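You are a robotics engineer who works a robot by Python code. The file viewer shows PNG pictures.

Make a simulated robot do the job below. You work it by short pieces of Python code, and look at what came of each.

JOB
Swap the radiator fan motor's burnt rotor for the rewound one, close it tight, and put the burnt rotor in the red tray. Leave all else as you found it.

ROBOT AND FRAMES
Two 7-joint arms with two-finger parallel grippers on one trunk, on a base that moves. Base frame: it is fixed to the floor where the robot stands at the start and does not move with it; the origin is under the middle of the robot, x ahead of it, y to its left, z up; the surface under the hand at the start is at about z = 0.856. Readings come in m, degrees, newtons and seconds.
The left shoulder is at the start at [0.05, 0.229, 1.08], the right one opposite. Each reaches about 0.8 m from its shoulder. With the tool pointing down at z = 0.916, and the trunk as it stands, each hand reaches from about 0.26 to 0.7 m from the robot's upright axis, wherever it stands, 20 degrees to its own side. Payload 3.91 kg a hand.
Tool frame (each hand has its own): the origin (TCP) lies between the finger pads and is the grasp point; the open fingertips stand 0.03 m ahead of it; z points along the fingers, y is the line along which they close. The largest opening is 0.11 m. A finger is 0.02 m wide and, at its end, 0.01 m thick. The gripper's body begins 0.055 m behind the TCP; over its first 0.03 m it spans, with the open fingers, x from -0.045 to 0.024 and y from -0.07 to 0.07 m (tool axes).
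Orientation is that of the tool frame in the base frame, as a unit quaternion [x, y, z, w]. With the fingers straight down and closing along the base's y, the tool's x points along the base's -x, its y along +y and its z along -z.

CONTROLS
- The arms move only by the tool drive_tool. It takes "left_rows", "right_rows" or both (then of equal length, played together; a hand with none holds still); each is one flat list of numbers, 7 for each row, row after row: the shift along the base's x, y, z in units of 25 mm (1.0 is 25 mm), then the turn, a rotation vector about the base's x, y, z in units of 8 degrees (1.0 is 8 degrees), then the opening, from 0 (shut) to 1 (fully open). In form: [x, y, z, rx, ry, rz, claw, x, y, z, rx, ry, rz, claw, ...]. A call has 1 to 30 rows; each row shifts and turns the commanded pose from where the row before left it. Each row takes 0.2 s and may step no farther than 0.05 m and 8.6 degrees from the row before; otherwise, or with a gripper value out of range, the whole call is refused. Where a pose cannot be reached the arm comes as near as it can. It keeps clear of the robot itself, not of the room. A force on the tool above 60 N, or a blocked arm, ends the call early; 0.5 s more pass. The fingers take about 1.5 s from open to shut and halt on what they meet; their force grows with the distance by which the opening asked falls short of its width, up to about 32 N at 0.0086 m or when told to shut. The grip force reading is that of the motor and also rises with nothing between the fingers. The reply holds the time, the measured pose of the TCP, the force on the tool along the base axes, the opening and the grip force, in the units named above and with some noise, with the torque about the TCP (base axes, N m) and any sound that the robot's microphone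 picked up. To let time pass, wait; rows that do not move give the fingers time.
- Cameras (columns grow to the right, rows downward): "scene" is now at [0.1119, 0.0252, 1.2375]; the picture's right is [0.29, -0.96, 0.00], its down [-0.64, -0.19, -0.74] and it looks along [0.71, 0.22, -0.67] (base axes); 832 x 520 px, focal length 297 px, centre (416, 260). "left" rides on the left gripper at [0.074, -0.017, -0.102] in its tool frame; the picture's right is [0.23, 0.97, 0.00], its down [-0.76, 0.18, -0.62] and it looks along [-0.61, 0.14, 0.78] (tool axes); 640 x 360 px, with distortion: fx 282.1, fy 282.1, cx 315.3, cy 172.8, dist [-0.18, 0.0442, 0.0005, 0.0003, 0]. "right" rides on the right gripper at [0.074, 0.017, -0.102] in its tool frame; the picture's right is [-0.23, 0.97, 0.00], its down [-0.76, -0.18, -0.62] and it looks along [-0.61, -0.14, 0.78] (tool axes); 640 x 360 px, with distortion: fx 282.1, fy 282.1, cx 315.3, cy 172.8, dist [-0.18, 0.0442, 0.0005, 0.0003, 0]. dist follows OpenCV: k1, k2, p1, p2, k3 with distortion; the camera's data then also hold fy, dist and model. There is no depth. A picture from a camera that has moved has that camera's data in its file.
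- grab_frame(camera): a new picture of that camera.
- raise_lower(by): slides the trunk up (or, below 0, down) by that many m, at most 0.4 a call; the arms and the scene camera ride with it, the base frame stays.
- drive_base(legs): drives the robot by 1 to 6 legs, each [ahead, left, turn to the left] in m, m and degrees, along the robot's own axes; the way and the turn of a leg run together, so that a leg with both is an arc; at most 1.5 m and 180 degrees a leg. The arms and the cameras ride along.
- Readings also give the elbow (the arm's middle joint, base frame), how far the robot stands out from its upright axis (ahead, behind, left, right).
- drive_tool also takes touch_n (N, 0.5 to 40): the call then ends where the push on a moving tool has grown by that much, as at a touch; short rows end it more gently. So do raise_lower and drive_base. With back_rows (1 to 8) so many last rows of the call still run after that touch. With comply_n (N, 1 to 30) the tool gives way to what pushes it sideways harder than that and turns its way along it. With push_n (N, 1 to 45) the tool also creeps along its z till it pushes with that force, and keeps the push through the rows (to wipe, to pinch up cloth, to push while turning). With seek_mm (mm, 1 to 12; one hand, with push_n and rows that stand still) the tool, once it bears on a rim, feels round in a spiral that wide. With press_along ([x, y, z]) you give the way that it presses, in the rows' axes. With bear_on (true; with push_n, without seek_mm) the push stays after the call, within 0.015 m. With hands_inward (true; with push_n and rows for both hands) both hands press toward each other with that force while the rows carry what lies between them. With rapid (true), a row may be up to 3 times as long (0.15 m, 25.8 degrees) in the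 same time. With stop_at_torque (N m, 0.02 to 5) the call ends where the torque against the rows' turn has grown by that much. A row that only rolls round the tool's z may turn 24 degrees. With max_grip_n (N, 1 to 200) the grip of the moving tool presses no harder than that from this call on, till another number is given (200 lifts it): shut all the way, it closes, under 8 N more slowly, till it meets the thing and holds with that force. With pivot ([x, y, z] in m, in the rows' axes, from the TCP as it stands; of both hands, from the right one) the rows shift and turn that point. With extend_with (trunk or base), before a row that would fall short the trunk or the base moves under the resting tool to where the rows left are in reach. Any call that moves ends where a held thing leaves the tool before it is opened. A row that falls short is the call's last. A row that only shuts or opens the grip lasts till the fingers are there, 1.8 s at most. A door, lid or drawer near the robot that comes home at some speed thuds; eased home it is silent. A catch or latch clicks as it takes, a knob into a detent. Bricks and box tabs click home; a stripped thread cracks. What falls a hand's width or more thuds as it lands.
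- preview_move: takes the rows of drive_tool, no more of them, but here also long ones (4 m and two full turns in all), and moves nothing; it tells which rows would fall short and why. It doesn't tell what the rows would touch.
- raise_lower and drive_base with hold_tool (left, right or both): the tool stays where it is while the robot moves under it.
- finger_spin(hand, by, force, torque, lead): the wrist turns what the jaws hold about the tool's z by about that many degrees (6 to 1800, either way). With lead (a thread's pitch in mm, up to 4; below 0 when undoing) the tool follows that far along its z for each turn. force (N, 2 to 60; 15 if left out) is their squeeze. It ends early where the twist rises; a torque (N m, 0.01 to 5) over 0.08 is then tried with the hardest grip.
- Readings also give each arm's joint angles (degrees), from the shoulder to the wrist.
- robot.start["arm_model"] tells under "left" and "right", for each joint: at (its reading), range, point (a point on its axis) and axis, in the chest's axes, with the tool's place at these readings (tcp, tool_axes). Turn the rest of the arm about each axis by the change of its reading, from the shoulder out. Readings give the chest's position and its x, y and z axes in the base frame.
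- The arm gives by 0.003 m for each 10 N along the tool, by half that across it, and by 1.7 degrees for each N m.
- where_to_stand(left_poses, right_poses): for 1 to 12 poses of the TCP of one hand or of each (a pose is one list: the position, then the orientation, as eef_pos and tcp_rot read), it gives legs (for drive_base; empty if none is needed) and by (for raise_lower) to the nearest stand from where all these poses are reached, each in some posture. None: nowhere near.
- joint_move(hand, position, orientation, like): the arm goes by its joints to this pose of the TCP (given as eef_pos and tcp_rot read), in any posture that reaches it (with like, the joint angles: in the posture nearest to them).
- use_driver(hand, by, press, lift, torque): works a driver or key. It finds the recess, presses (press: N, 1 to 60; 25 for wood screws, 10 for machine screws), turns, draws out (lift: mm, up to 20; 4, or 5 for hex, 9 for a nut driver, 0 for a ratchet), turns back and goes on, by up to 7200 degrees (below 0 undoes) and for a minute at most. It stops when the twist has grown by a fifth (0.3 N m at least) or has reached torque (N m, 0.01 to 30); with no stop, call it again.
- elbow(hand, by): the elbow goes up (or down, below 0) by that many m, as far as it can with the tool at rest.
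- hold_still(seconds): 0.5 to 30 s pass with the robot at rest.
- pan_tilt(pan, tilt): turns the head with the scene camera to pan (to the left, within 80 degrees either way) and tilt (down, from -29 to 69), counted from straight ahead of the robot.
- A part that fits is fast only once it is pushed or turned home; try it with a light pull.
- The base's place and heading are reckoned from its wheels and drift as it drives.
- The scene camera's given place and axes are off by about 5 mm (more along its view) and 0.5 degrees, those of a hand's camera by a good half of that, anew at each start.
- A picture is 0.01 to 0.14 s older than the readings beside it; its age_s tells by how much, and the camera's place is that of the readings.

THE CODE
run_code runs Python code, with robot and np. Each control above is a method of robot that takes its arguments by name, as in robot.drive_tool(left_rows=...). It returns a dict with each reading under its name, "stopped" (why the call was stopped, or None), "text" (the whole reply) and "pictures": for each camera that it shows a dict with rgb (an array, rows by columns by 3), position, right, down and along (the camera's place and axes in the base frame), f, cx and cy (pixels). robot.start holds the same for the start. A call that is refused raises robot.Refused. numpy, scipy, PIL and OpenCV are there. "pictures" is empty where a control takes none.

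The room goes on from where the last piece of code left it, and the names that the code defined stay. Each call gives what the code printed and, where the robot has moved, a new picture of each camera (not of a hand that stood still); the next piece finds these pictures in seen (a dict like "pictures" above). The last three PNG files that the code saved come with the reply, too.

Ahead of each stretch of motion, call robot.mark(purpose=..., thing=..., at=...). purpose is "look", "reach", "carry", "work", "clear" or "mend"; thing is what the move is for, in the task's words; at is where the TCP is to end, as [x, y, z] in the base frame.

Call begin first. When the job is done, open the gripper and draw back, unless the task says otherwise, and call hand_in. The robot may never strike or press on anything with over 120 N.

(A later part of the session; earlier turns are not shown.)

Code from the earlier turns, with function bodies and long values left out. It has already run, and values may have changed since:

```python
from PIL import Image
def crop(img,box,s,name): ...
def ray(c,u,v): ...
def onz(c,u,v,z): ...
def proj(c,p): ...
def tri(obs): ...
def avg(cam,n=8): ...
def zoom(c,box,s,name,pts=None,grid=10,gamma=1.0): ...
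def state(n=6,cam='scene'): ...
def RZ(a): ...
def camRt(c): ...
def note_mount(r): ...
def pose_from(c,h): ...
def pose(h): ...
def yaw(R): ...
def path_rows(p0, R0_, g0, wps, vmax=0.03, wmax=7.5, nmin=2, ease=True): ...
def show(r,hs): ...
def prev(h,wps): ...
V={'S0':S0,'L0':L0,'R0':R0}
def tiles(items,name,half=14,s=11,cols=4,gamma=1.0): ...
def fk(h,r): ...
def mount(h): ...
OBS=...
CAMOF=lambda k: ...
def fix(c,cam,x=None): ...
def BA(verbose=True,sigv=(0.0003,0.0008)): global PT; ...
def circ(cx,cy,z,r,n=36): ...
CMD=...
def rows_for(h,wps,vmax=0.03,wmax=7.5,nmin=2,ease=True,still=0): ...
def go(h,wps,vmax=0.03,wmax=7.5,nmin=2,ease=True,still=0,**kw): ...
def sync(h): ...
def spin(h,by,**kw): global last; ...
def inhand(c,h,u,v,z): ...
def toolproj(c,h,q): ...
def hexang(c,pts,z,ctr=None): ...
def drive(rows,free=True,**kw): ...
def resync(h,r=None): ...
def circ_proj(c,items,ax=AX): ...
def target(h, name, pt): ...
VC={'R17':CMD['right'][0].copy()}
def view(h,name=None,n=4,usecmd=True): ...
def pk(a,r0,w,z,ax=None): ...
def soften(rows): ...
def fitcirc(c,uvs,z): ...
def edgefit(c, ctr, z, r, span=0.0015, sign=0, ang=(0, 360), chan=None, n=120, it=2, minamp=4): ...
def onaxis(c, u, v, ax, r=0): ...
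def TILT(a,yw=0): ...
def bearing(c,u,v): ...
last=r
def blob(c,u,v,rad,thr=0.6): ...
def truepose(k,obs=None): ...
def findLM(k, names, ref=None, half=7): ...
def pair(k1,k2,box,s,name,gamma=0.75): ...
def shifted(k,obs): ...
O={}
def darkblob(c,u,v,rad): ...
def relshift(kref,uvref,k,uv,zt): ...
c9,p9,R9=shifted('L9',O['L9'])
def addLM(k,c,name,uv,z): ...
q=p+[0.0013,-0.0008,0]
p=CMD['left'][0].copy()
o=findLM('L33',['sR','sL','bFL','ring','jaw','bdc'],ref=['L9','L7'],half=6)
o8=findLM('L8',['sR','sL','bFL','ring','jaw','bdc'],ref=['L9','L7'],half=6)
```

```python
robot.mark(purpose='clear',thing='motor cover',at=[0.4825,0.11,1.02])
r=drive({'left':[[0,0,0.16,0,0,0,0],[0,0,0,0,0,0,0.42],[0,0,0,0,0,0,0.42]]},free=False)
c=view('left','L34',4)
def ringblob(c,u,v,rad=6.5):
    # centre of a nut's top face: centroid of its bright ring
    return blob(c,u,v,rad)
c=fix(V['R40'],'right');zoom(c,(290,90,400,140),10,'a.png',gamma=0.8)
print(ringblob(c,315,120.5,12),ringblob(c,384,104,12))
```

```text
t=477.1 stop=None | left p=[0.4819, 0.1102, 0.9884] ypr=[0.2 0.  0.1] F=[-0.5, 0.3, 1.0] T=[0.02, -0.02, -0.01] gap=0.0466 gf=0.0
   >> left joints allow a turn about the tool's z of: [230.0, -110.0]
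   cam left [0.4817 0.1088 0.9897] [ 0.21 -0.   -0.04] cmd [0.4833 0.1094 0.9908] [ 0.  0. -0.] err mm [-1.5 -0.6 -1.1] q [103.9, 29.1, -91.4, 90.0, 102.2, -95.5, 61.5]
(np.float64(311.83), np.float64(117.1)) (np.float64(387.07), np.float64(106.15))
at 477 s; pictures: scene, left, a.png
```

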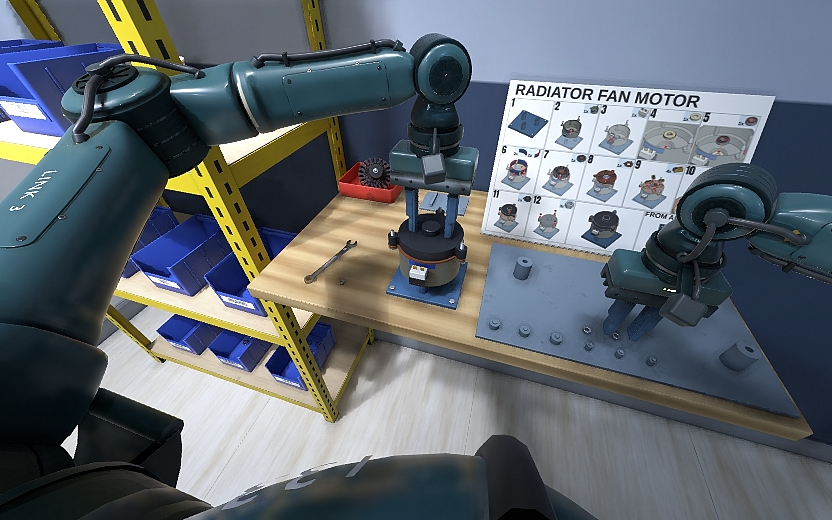

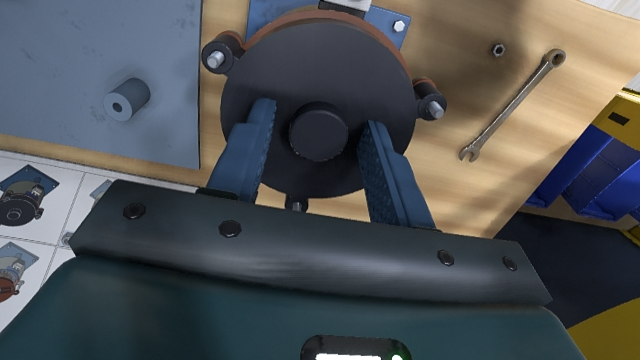

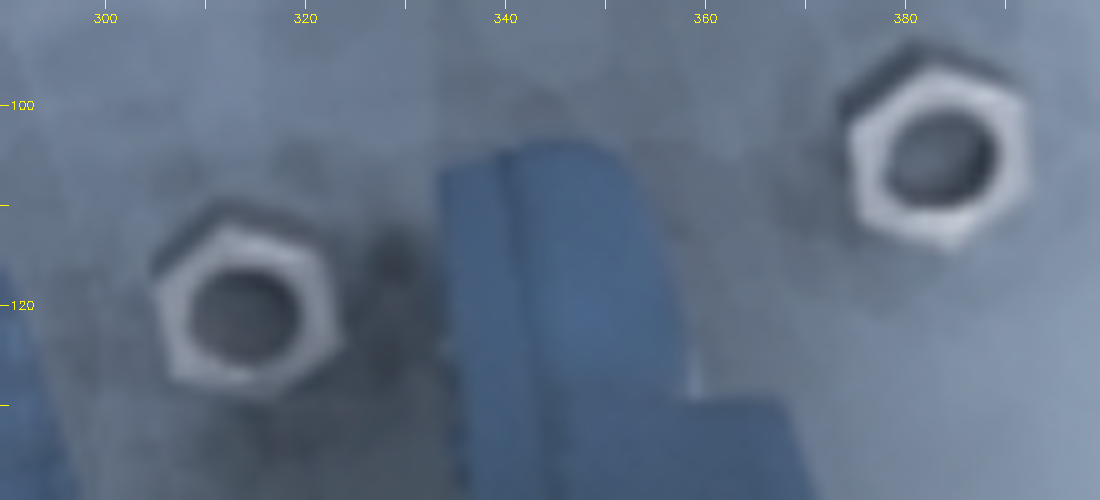

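```python
d=relshift('R16',[(315.5,130.5),(391.3,114.1)],'R40',[(314.1,121),(383.4,105.3)],0.0255);tg=VC['R40']+d+[0,0,0.0008];print(d,tg)
print(onz(fix(V['R40'],'right'),314.1,121,0.8612),onz(fix(V['R16'],'right'),315.5,130.5,0.8612))
p=CMD['left'][0].copy()
rl=rows_for('left',[([p[0],p[1],1.015],RZ(0),0.42),([0.47,0.14,1.025],RZ(0),0.38),([0.432,0.245,1.0],RZ(0),0.22),([0.425,0.2595,0.94],RZ(0),0.2),([0.425,0.2595,0.897],RZ(0),0.2)],vmax=0.028)
rr=rows_for('right',[([tg[0],tg[1],0.895],RZ(0),0.2),([tg[0],tg[1],0.8872],RZ(0),0.18)],vmax=0.005)
robot.mark(purpose='reach',thing='back cover nut',at=[tg[0],tg[1],0.8872])
r=drive({'left':rl,'right':rr})
c=view('right','R41',4);c2=view('left','L35',4)
zoom(c,(280,100,350,150),12,'a.png',gamma=0.8,pts=[(315.4,130.3)])
zoom(c2,(280,90,350,140),12,'b.png',gamma=0.8)
```

```text
res [-0.05 -0.23  0.05  0.22]
[ 0.0021 -0.0012 -0.0147] [ 0.4414 -0.1908  0.8879]
[ 0.4405 -0.1903  0.8612] [ 0.4389 -0.1906  0.8612]
t=479.9 stop=None | left p=[0.4226, 0.2607, 0.8949] ypr=[-0.   0.1  0.1] F=[-0.9, 0.5, -0.3] T=[0.0, -0.01, 0.02] gap=0.0219 gf=0.0 | right p=[0.4404, -0.1914, 0.8861] ypr=[ 0.  -0.2  0.3] F=[0.1, -0.5, 0.2] T=[0.02, 0.01, 0.0] gap=0.0205 gf=0.0
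   >> left joints allow a turn about the tool's z of: [220.0, -120.0] / right joints allow a turn about the tool's z of: [290.0, -50.0]
   cam left [0.4231 0.2602 0.8978] [ 0.11  0.13 -0.04] cmd [0.425  0.2595 0.897 ] [ 0.  0. -0.] err mm [-1.9  0.7  0.8] q [95.9, 59.3, -95.9, 111.9, 92.5, -88.3, 52.4]
   cam right [ 0.4405 -0.1911  0.8874] [ 0.03 -0.26  0.32] cmd [ 0.4414 -0.1908  0.8872] [ 0.  0. -0.] err mm [-0.9 -0.3  0.2] q [89.9, 47.4, -90.3, 108.1, -90.1, 89.3, -119.4]
at 480 s; pictures: scene, right, left, a.png, b.png
```

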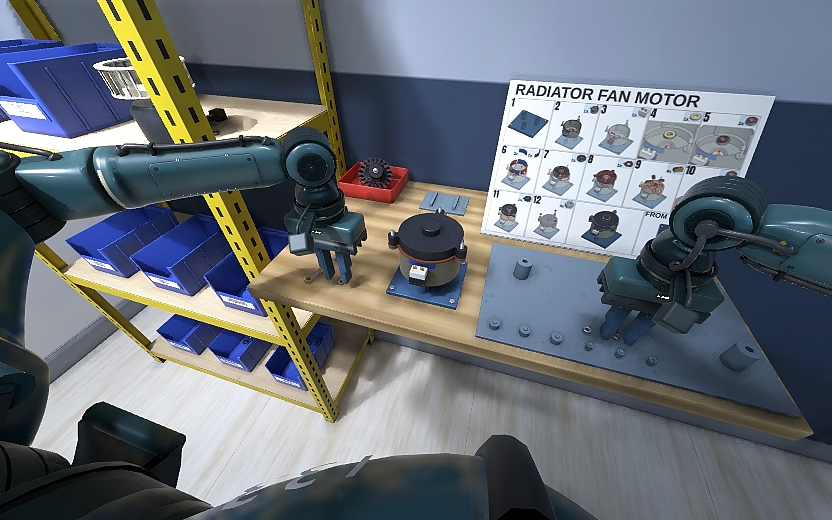

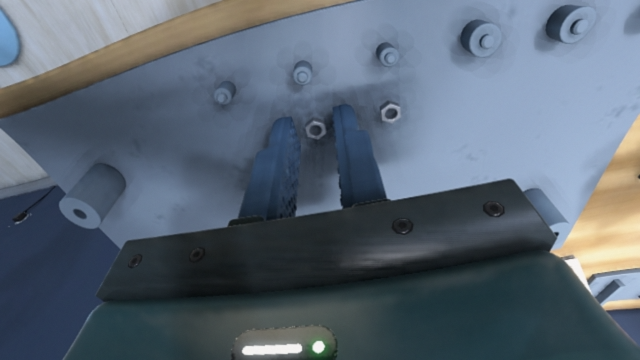

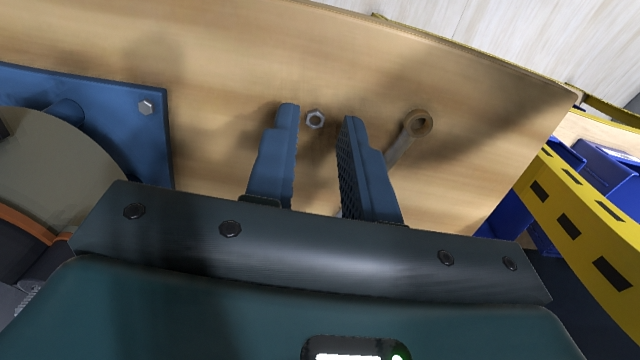

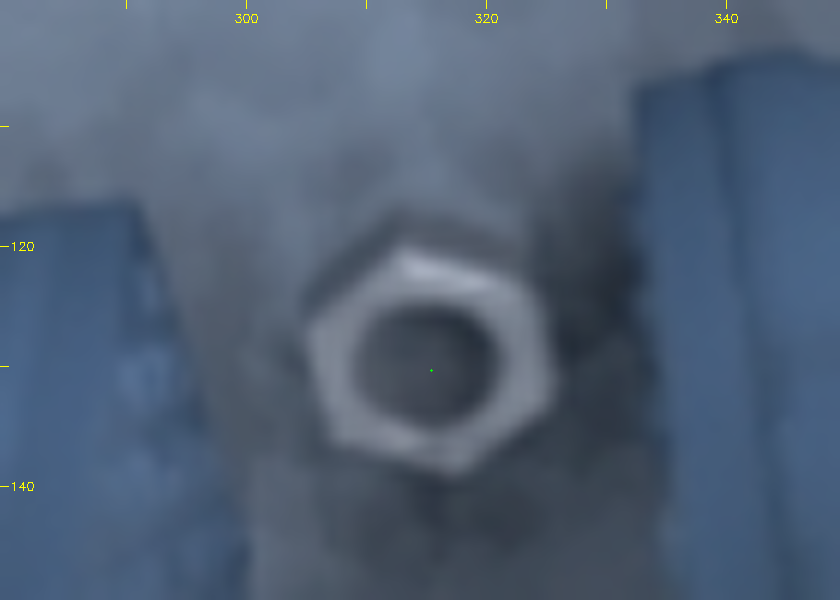

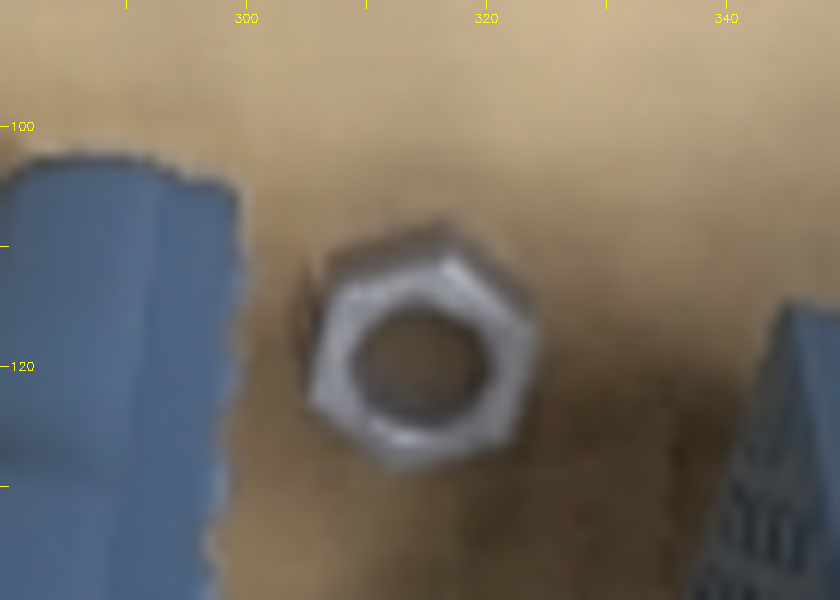

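```python
r=drive({'right':[[0]*7]*2},free=False)
view('right','R42',3)
p=CMD['right'][0].copy()
robot.mark(purpose='carry',thing='back cover nut',at=[0.5445,0.1108,0.993])
r=go('right',[([p[0],p[1],0.935],RZ(0),0),([0.46,-0.11,1.0],RZ(0),0),([0.53,0.07,1.03],RZ(0),0),([0.5445,0.1108,1.028],RZ(0),0),([0.5445,0.1108,1.015],RZ(0),0)],vmax=0.028)
c=view('right','R43',8)
zoom(c,(285,85,345,145),17,'a.png',gamma=0.6)
zoom(c,(170,0,420,150),5,'b.png',gamma=0.6)
```

```text
t=480.9 stop=None | right p=[0.4404, -0.1914, 0.8861] ypr=[ 0.  -0.1  0.3] F=[-0.6, -1.1, -0.2] T=[0.02, 0.05, -0.04] gap=0.0091 gf=32.1
   >> right joints allow a turn about the tool's z of: [290.0, -50.0]
   cam right [ 0.4405 -0.191   0.8874] [ 0.03 -0.25  0.33] cmd [ 0.4411 -0.1909  0.8871] [ 0.  0. -0.] err mm [-0.7 -0.1  0.3] q [89.9, 47.4, -90.3, 108.1, -90.1, 89.3, -119.4]
t=484.6 stop=None | right p=[0.5389, 0.1047, 1.028] ypr=[ 0.1 -0.2  0.3] F=[0.6, 0.5, 0.4] T=[0.01, 0.01, 0.01] gap=0.0091 gf=32.0
   >> right hand out of reach, approached as far as the arm can: row 15 (row 15: joint 2 at its end (1 is at the shoulder); short by 0.006 m and 0.0 degrees) / right joints allow a turn about the tool's z of: [300.0, -30.0]
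   cam right [0.5413 0.1052 1.0287] [-0.03 -0.22  0.3 ] cmd [0.5445 0.1108 1.015 ] [ 0.  0. -0.] err mm [-3.2 -5.6 13.7] q [104.8, -23.3, -86.0, 20.2, -83.3, 101.7, -135.3]
at 485 s; pictures: scene, right, a.png, b.png
```

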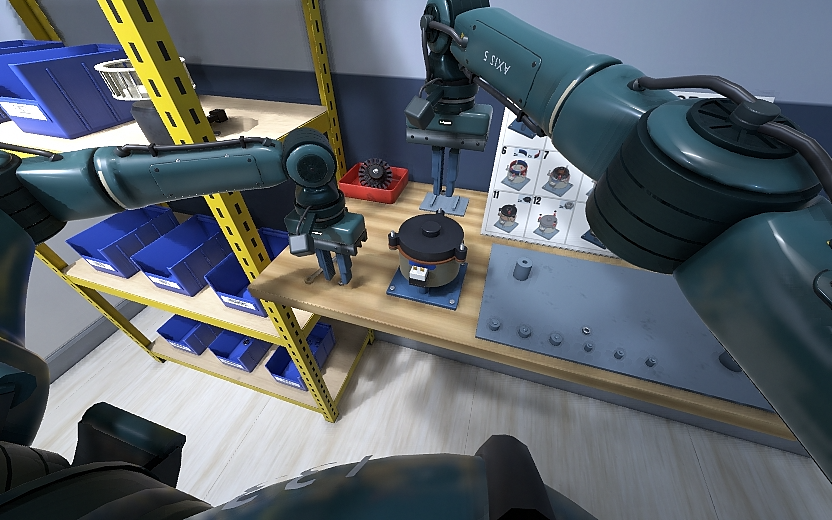

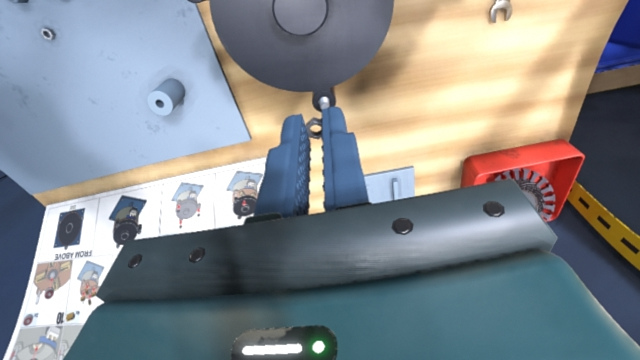

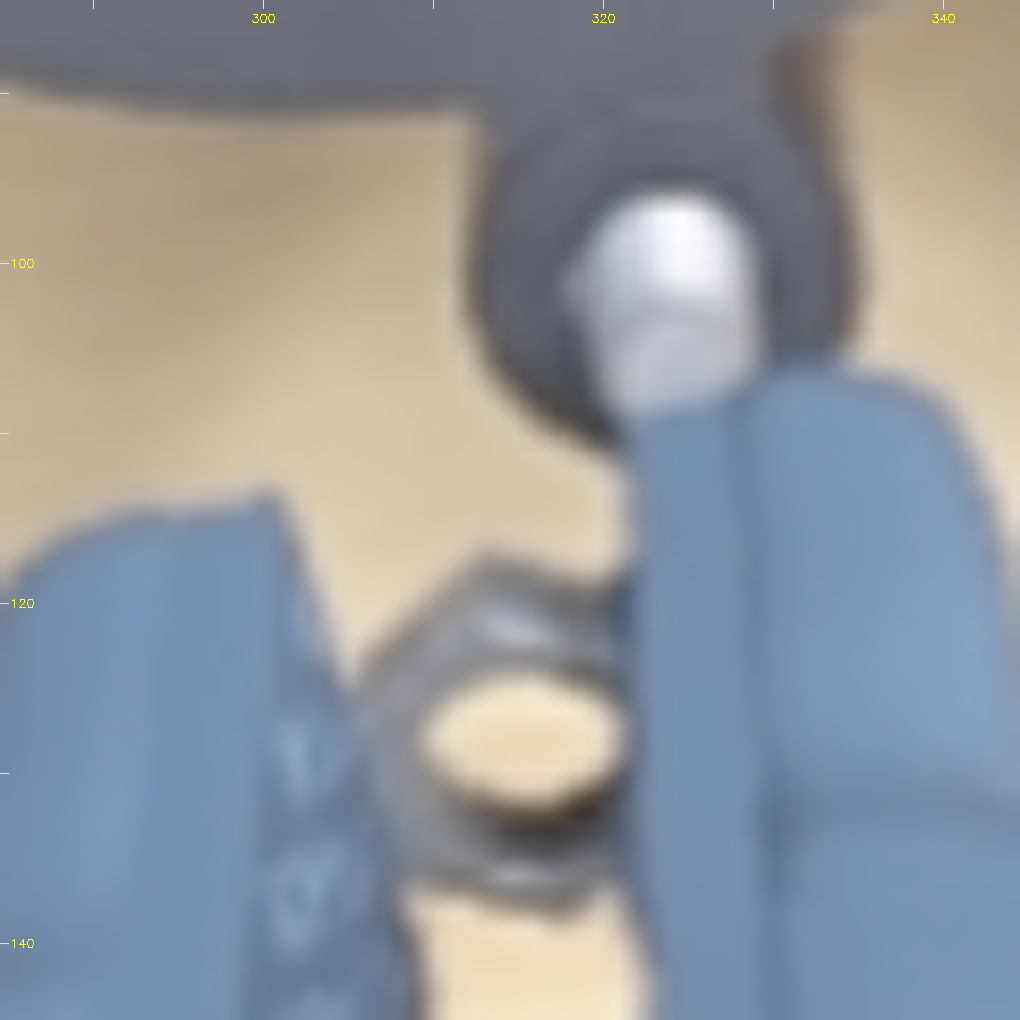

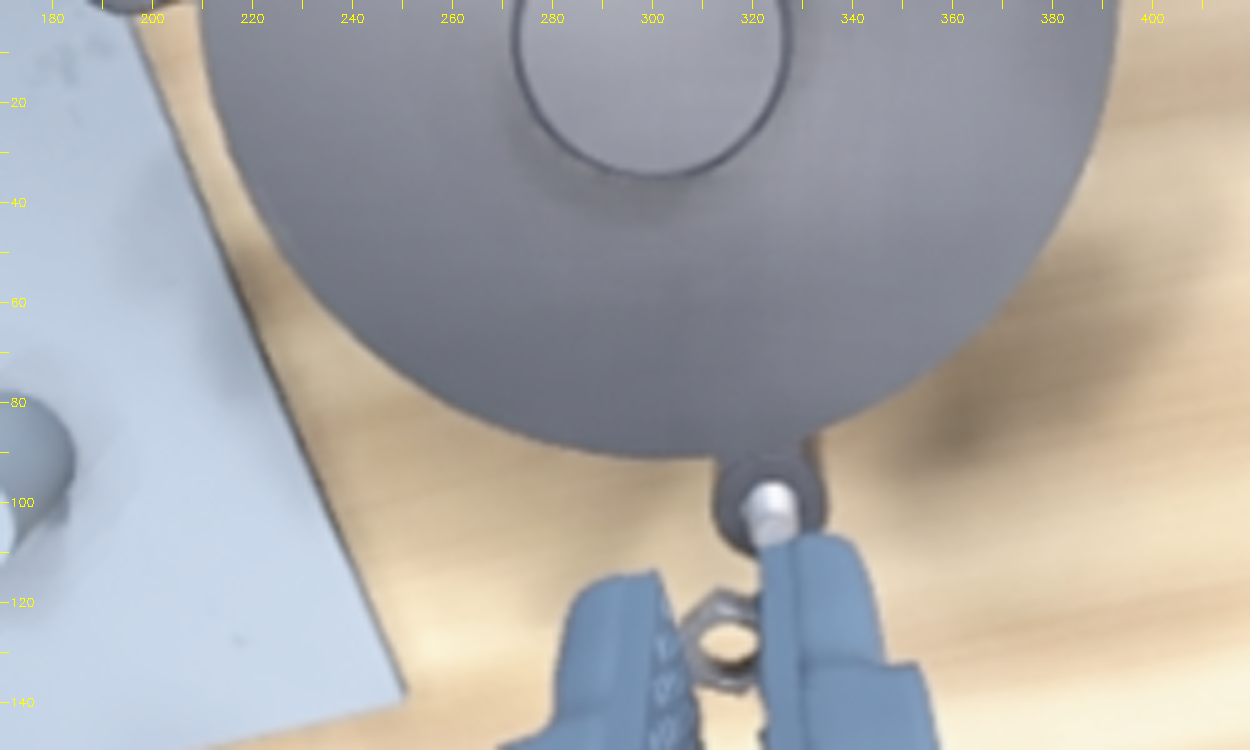

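```python
resync('right');CMD['right'][1]=RZ(0);print(CMD['right'][0],last['chest position'],last['right_elbow'])
prev('right',[([0.5445,0.1108,1.012],RZ(0),0)])
prev('right',[([0.5445,0.1108,1.003],RZ(0),0),([0.5445,0.1108,0.99],RZ(0),0)])
prev('right',[([0.546,0.112,1.003],RZ(0),0),([0.546,0.112,0.99],RZ(0),0)])
print(robot.where_to_stand(right_poses=[[0.547,0.113,1.01,0,1,0,0],[0.547,0.113,0.99,0,1,0,0]])['text'])
```

```text
[0.5401 0.1049 1.0283] [0.0005, -0.0021, 1.0795] [0.3174, -0.089, 1.1508]
right hand would fall short: row 1 (row 1: joint 2 at its end (1 is at the shoulder); short by 0.009 m and 0.0 degrees; the last pose is in reach with the trunk moved by 0.05 m; with extend_with the robot looks for a place from which the rows are in reach)
every row is in reach
every row is in reach
legs: [[0.075, 0.15, 0.0]]
by: 0.0
at 485 s; pictures: scene
```

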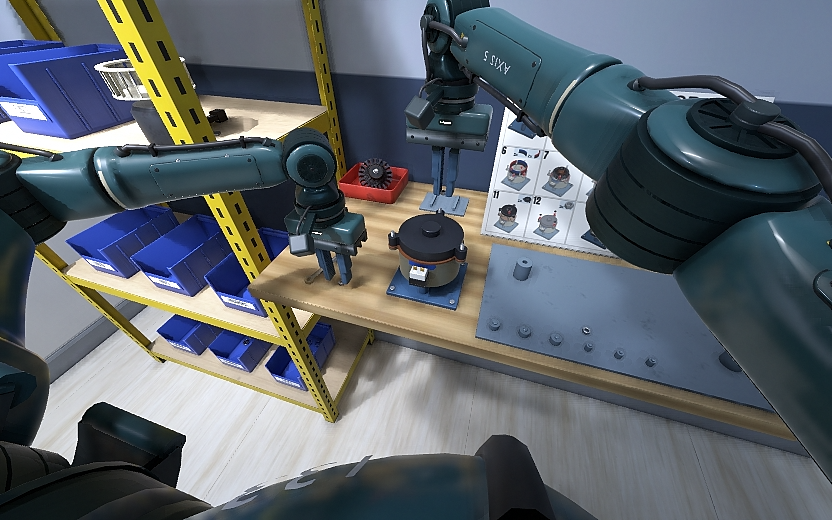

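```python
robot.mark(purpose='carry',thing='back cover nut',at=[0.5445,0.1108,1.012])
r=robot.raise_lower(by=0.07,hold_tool='both');last=r;show(r,['left','right']);print(r['right_joint angles'],r['left_elbow'])
for h in('left','right'):
    resync(h);print(h,CMD[h][0],np.round(yaw(CMD[h][1]),2));CMD[h][1]=RZ(0)
prev('right',[([0.5445,0.1108,1.013],RZ(0),0),([0.5445,0.1108,0.99],RZ(0),0)])
r=go('right',[([0.5445,0.1108,1.014],RZ(0),0)],vmax=0.008)
c=view('right','R44',8)
zoom(c,(285,85,345,145),17,'a.png',gamma=0.6)
```

```text
t=486.4 stop=None | left p=[0.4226, 0.2601, 0.8945] ypr=[-0.   0.1  0.1] F=[-0.5, -0.4, 0.8] T=[-0.02, -0.01, 0.0] gap=0.0219 gf=0.0 | right p=[0.5398, 0.1063, 1.0262] ypr=[ 0.2 -0.2  0.3] F=[-0.1, -0.1, 0.2] T=[-0.04, 0.0, 0.0] gap=0.0091 gf=32.5
[98.3, -17.6, -92.0, 33.5, -81.8, 93.8, -128.8] [0.2319, 0.484, 1.1429]
left [0.4229 0.2603 0.8955] [0.08 0.14 0.01]
right [0.5403 0.1064 1.0264] [ 0.07 -0.18  0.37]
every row is in reach
t=487.2 stop=None | right p=[0.5426, 0.1091, 1.0152] ypr=[ 0.  -0.2  0.3] F=[0.3, 0.6, 1.0] T=[0.0, 0.01, 0.01] gap=0.0091 gf=32.4
   >> right joints allow a turn about the tool's z of: [300.0, -40.0]
   cam right [0.5446 0.1096 1.0137] [-0.01 -0.13  0.37] cmd [0.5445 0.1108 1.014 ] [ 0.  0. -0.] err mm [ 0.1 -1.2 -0.3] q [96.9, -19.8, -92.6, 29.4, -82.4, 92.9, -130.8]
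at 487 s; pictures: scene, right, a.png
```

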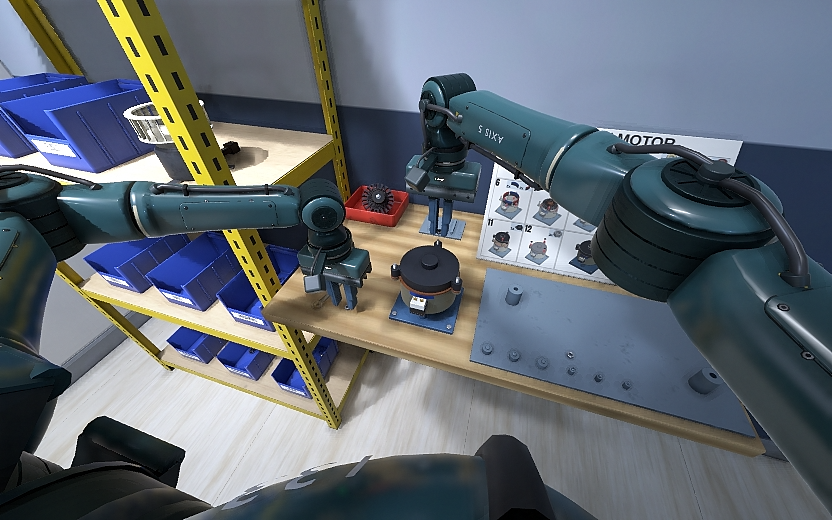

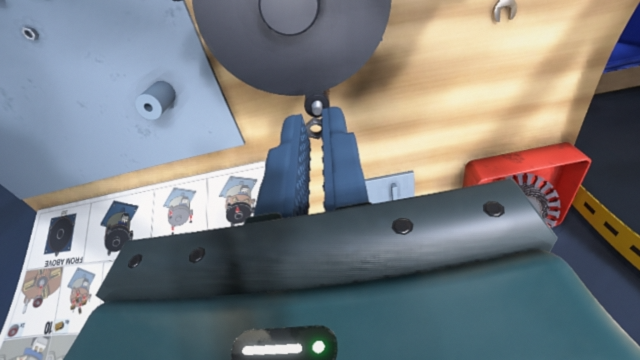

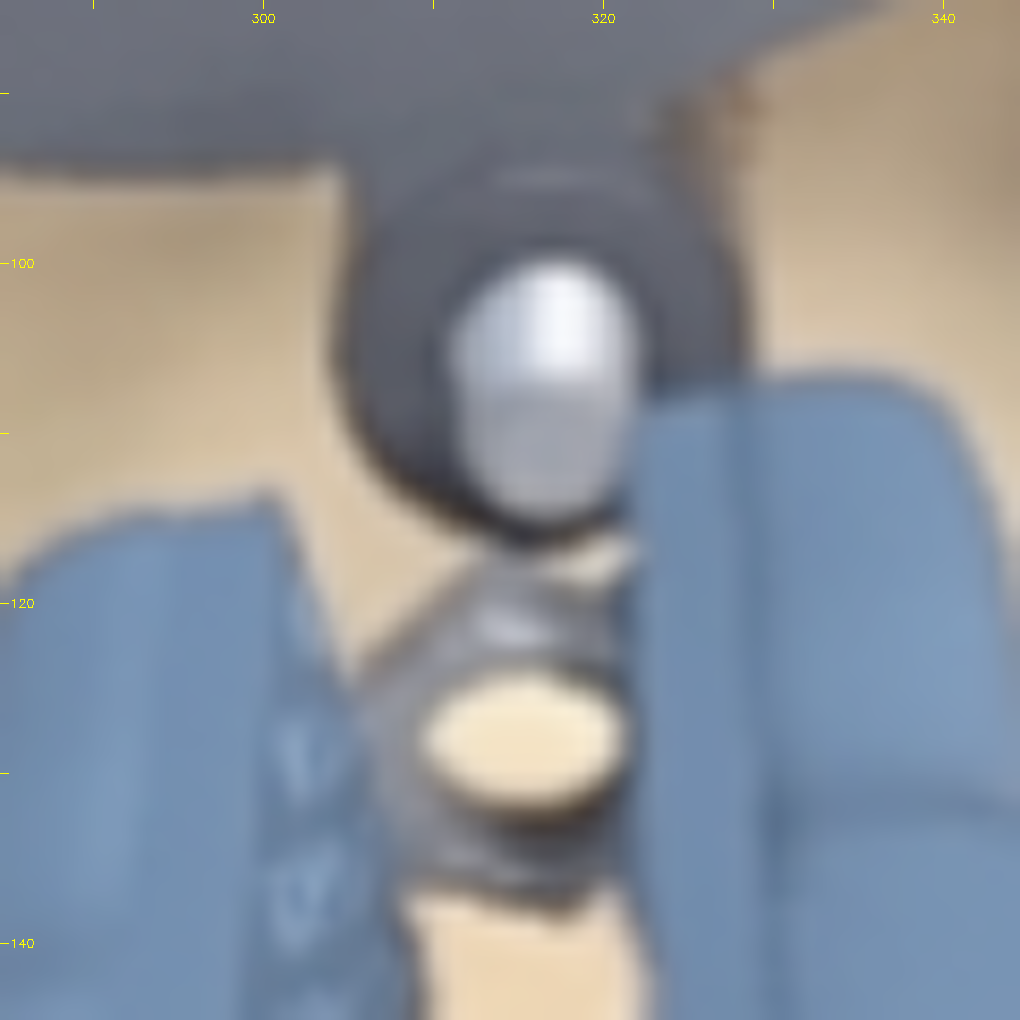

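```python
def nutoffset(k,nut,tip,lug,zc,zn=0.0282):
    h=CAMOF(k);c=fix(V[k],h);p,R=pose_from(V[k],h)
    n=p+R.apply(inhand(V[k],h,*nut,zn));a=onz(c,*tip,zc+0.0073);b=onz(c,*lug,zc)
    print('tcp',p,'nut',n,'tip',a,'lug',b);d=(a+b)/2-n;print('shift',d*1000);return d
d=nutoffset('R44',(315.3,128.1),(316.6,111),(316.3,105.7),0.9584)
```

```text
tcp [0.5438 0.1097 1.0143] nut [0.5435 0.1099 0.9861] tip [0.5438 0.1107 0.9657] lug [0.5438 0.1106 0.9584]
shift [  0.3131   0.753  -24.0735]
at 487 s; pictures: none, as the robot has not moved
```

```python
p=CMD['right'][0].copy();q=p+[d[0],d[1],0]
r=go('right',[([q[0],q[1],1.008],RZ(0),0),([q[0],q[1],0.9998],RZ(0),0)],vmax=0.005,free=False,touch_n=3)
c=view('right','R45',8)
def lugfit(k,xy,z,ang):
    c=fix(V[k],CAMOF(k));return edgefit(c,xy,z,0.0074,span=0.002,ang=ang,n=200,sign=0)
def rimfit(k,ang,z=0.9584):
    c=fix(V[k],CAMOF(k));return edgefit(c,[0.483,0.1105],z,0.0519,span=0.003,ang=ang,n=240,sign=1)
for k in('R44','R45'):
    p,R=pose_from(V[k],'right');e=rimfit(k,[-85,-15,15,85]);print(k,p,e,(e[0]-p[:2])*1000)
zoom(c,(285,90,345,150),17,'a.png',gamma=0.6,pts=[toolproj(V['R45'],'right',x) for x in circ(0,0,CMD['right'][0][2]-0.9584,0.0074)])
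```

```text
t=488.5 stop=None | right p=[0.5439, 0.1105, 1.0004] ypr=[ 0.1 -0.2  0.5] F=[0.0, -1.2, -0.2] T=[0.02, 0.01, -0.04] gap=0.0091 gf=32.5
   >> right joints allow a turn about the tool's z of: [300.0, -40.0]
   cam right [0.5446 0.1111 1.0014] [-0.05 -0.2   0.33] cmd [0.5444 0.1108 0.9998] [ 0.  0. -0.] err mm [0.3 0.3 1.6] q [95.6, -19.4, -93.2, 30.3, -82.9, 91.6, -130.3]
R44 [0.5438 0.1097 1.0143] (array([0.4838, 0.1109]), np.float64(0.05158745199440798), 71, np.float64(1.215057449631407e-05)) [-60.0083   1.2106]
R45 [0.5443 0.1108 1.0003] (array([0.484 , 0.1117]), np.float64(0.051548695116062415), 73, np.float64(9.696324239055754e-06)) [-60.3669   0.9077]
at 489 s; pictures: scene, right, a.png
```

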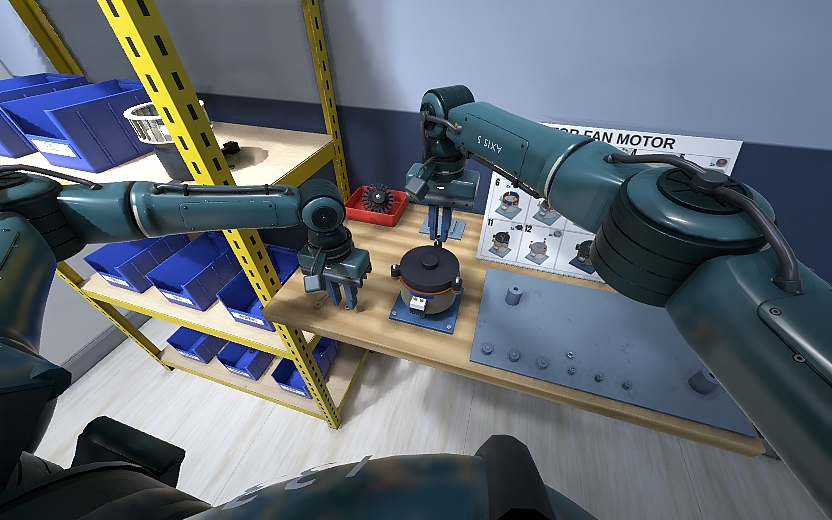

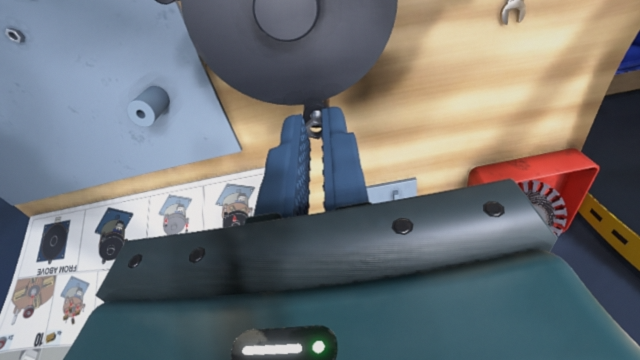

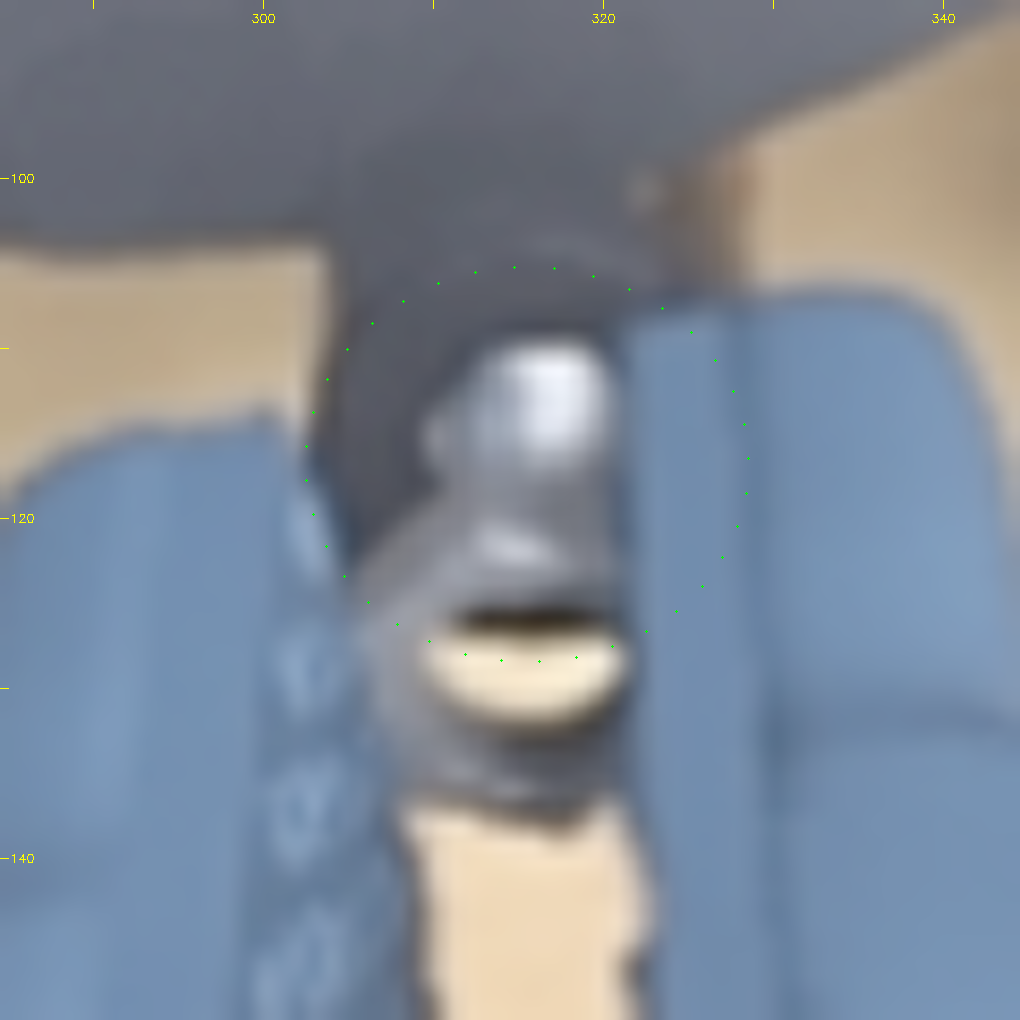

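```python
p=CMD['right'][0].copy()
r=go('right',[([p[0],p[1]+0.0002,0.989],RZ(0),0)],vmax=0.0012,ease=False,free=False,touch_n=3)
c=view('right','R46',6)
e=rimfit('R46',[-85,-15,15,85]);print(e,(e[0]-pose_from(V['R46'],'right')[0][:2])*1000)
zoom(c,(285,90,345,150),15,'a.png',gamma=0.6)
```

```text
t=490.6 stop=stopped in row 8 (right hand): the force on the tool changed by as much as was asked; the commanded pose now lies on the row's line, as far along as the tool got | right p=[0.5441, 0.1107, 0.9942] ypr=[0.1 0.  0.3] F=[-3.6, 0.2, 1.8] T=[-0.04, 0.06, -0.01] gap=0.0091 gf=32.0
   >> right joints allow a turn about the tool's z of: [300.0, -40.0] / stopped in row 8 (right hand): the force on the tool changed by as much as was asked; the commanded pose now lies on the row's line, as far along as the tool got
   cam right [0.5459 0.1109 0.9952] [ 0.03 -0.13  0.31] cmd [0.5444 0.1109 0.9952] [ 0.  0. -0.] err mm [ 1.6 -0.   0. ] q [94.8, -19.8, -93.5, 29.8, -83.1, 91.1, -130.6]
(array([0.4853, 0.1107]), np.float64(0.05210412904839606), 77, np.float64(3.003994736289206e-05)) [-59.3858  -0.1163]
at 491 s; pictures: scene, right, a.png
```

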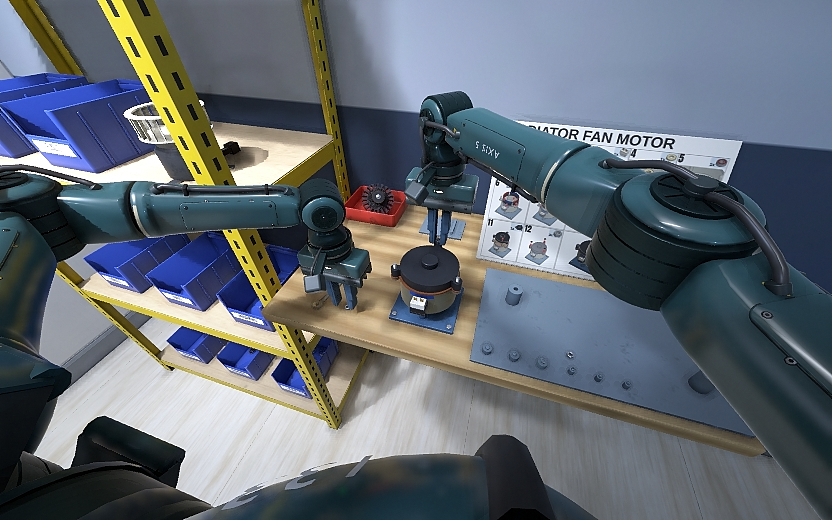

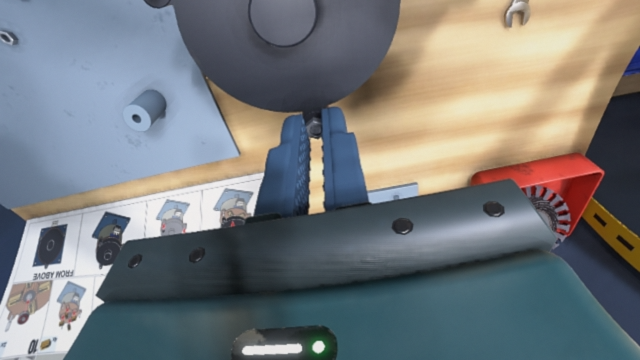

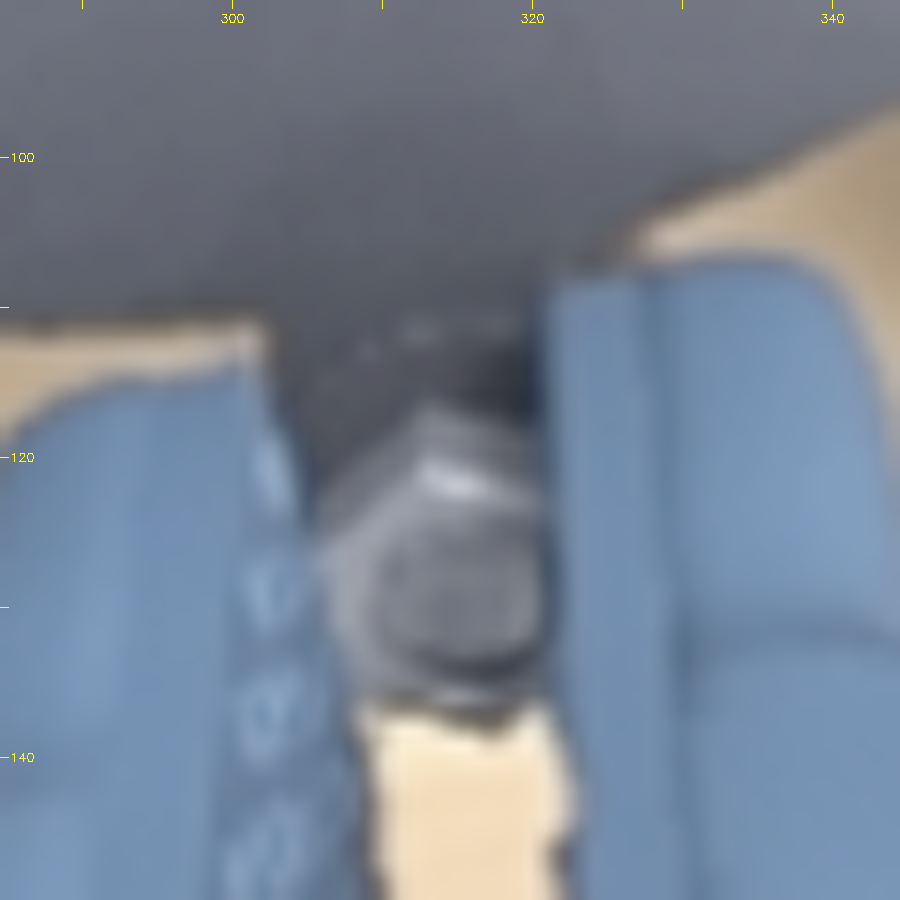

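```python
robot.mark(purpose='work',thing='back cover nut',at=[0.544,0.111,0.989])
r=drive({'right':[[-0.02,0,-0.008,0,0,0,0]]},free=False)
r=spin('right',1800,force=15,lead=1.0,torque=0.25)
resync('right');c=view('right','R47',4)
zoom(c,(280,90,350,150),13,'a.png',gamma=0.6)
```

```text
t=490.9 stop=None | right p=[0.5441, 0.1107, 0.9942] ypr=[0.1 0.  0.3] F=[-2.2, -0.8, 1.0] T=[-0.02, 0.04, 0.01] gap=0.0091 gf=32.1
   >> right joints allow a turn about the tool's z of: [300.0, -40.0]
   cam right [0.5459 0.1108 0.9952] [ 0.02 -0.12  0.29] cmd [0.5439 0.1109 0.995 ] [ 0.  0. -0.] err mm [ 2.  -0.1  0.2] q [94.8, -19.8, -93.5, 29.7, -83.1, 91.2, -130.6]
t=555.8 stop=None | right p=[0.543, 0.1105, 0.9896] ypr=[78.7 -0.7  0.2] F=[-0.5, -0.4, -0.5] T=[-0.01, 0.0, 0.02] gap=0.0162 gf=0.1
   >> fingers rolled: 1360.0 / strokes: 8
   cam [0.5448 0.1108 0.9894] [78.63 -0.71  0.21] [95.1, -19.2, -95.7, 31.5, -81.5, 89.7, 151.7]
at 556 s; pictures: scene, right, a.png
```

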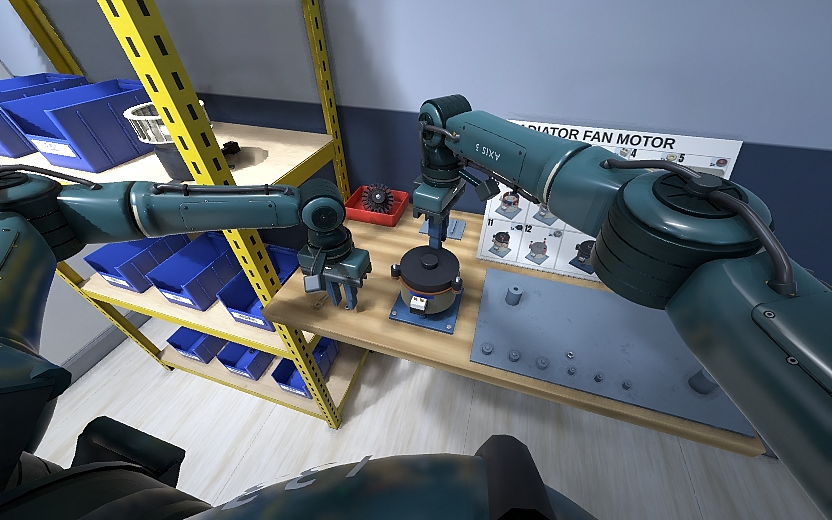

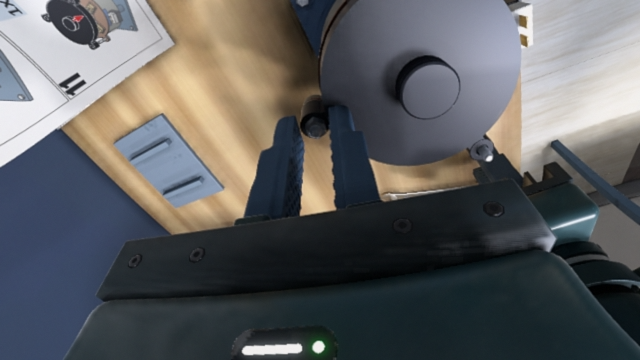

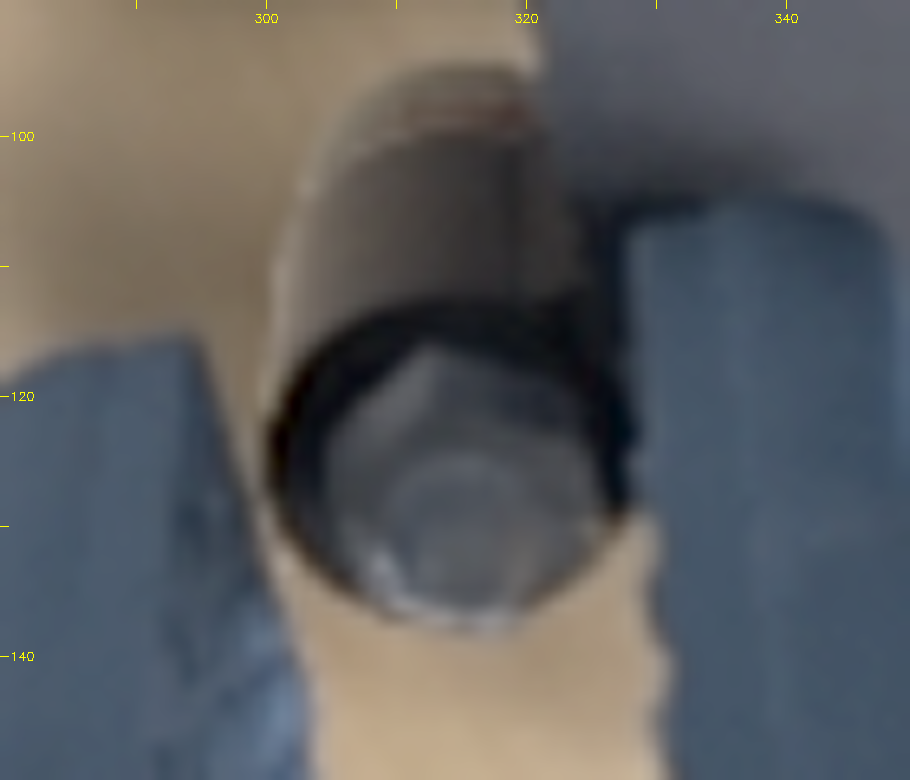

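```python
print(last['text'])
c=view('right','R48',4)
zoom(c,(255,60,385,170),7,'a.png',gamma=0.7)
s=avg('scene',4)
zoom(s,(330,160,520,330),5,'b.png')
```

```text
clock: 555.8
left_eef_pos: [0.4228, 0.2609, 0.8969]
left_tcp_rot: [0.0, 1.0, 0.001, -0.001]
left_ft_force: [0.6, 0.3, -0.3]
left_mean force: [-0.16, -0.12, 0.09]
left_torque: [-0.01, 0.0, 0.0]
left_finger_gap: 0.0219
left_finger_force: 0.1
left_joint angles: [88.4, 58.3, -100.3, 110.4, 85.2, -79.6, 52.6]
left_elbow: [0.2309, 0.4788, 1.1423]
right_eef_pos: [0.543, 0.1105, 0.9896]
right_tcp_rot: [-0.634, 0.773, -0.003, 0.006]
right_ft_force: [-0.5, -0.4, -0.5]
right_mean force: [-0.04, 0.01, -0.06]
right_torque: [-0.01, 0.0, 0.02]
right_finger_gap: 0.0162
right_finger_force: 0.1
right_joint angles: [95.1, -19.2, -95.7, 31.5, -81.5, 89.7, 151.7]
right_elbow: [0.3377, -0.1088, 1.1743]
trunk travel left (down, up): [-0.371, 0.132]
robot x, y, heading: [-0.0008, 0.0034, -0.0]
stands out: [0.603, 0.295, 0.548, 0.295]
chest position: [0.0004, 0.0002, 1.1514]
chest axes: [[1.0, 0.0, 0.0], [0.0, 1.0, 0.0], [0.0, 0.0, 1.0]]
head pan, tilt: [16.9, 41.9]
fingers rolled: 1360.0
strokes: 8
at 556 s; pictures: a.png, b.png
```

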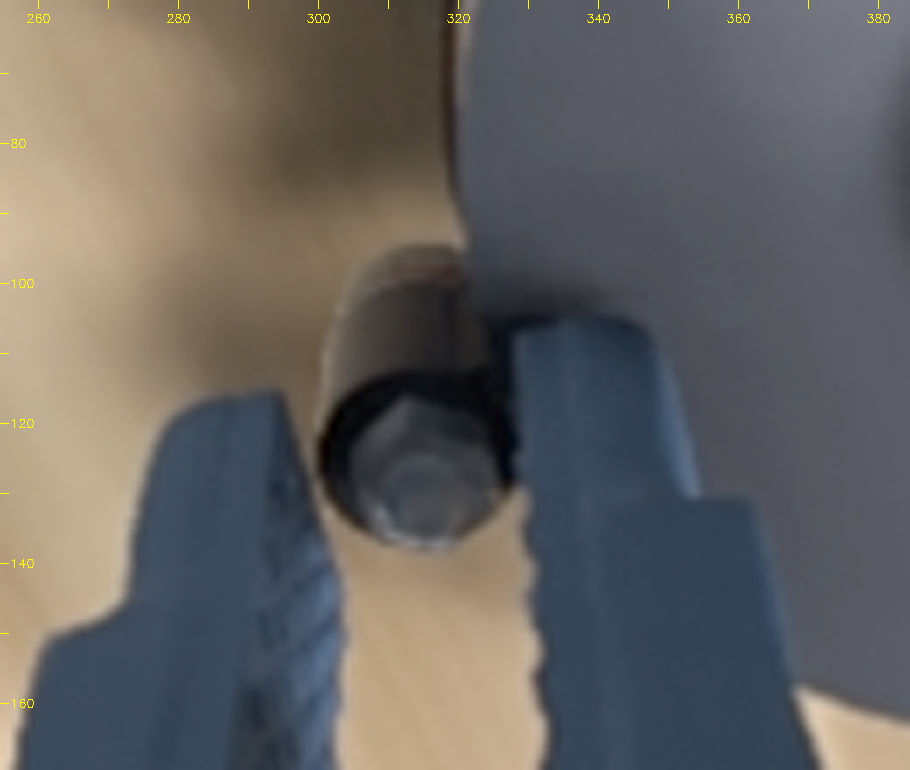

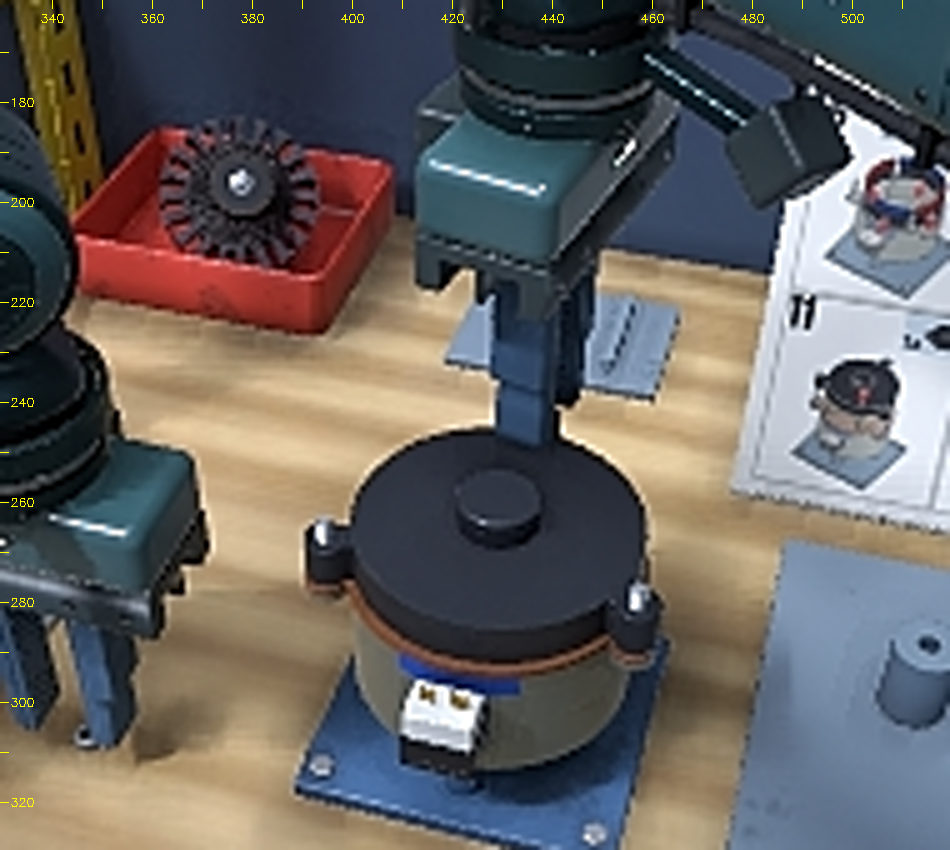

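```python
print([k for k in V])
zoom(s,(470,130,760,330),4,'a.png',grid=0)
Image.fromarray(s['rgb'].astype(np.uint8)).save('b.png')
k=[k for k in V if k.startswith('S')][0]
Image.fromarray(V[k]['rgb'].astype(np.uint8)).resize((1664,1040),Image.BICUBIC).save('c.png')
```

```text
['S0', 'L0', 'R0', 'R1', 'S1', 'L1', 'R2', 'R3', 'R4', 'R5', 'R6', 'R7', 'R8', 'R9', 'R10', 'R11', 'R12', 'R13', 'R14', 'R15', 'L2', 'R16', 'L3', 'L4', 'S2', 'L5', 'L6', 'L7', 'L8', 'L9', 'S3', 'L10', 'S4', 'L11', 'S5', 'L12', 'R17', 'L13', 'S6', 'R18', 'R19', 'R20', 'R21', 'S7', 'R22', 'R23', 'R24', 'S8', 'R25', 'R26', 'R27', 'S9', 'L14', 'R28', 'S10', 'L15', 'L16', 'L17', 'L18', 'S11', 'L19', 'S12', 'L20', 'L21', 'L22', 'S13', 'L23', 'L24', 'S14', 'L25', 'L26', 'L27', 'L28', 'R29', 'S15', 'R30', 'R31', 'R32', 'R33', 'R34', 'S16', 'R35', 'R36', 'R37', 'R38', 'R39', 'L29', 'R40', 'S17', 'L30', 'L31', 'S18', 'L32', 'S19', 'L33', 'L34', 'R41', 'L35', 'R42', 'R43', 'R44', 'R45', 'R46', 'R47', 'R48']
at 556 s; pictures: a.png, b.png, c.png
```

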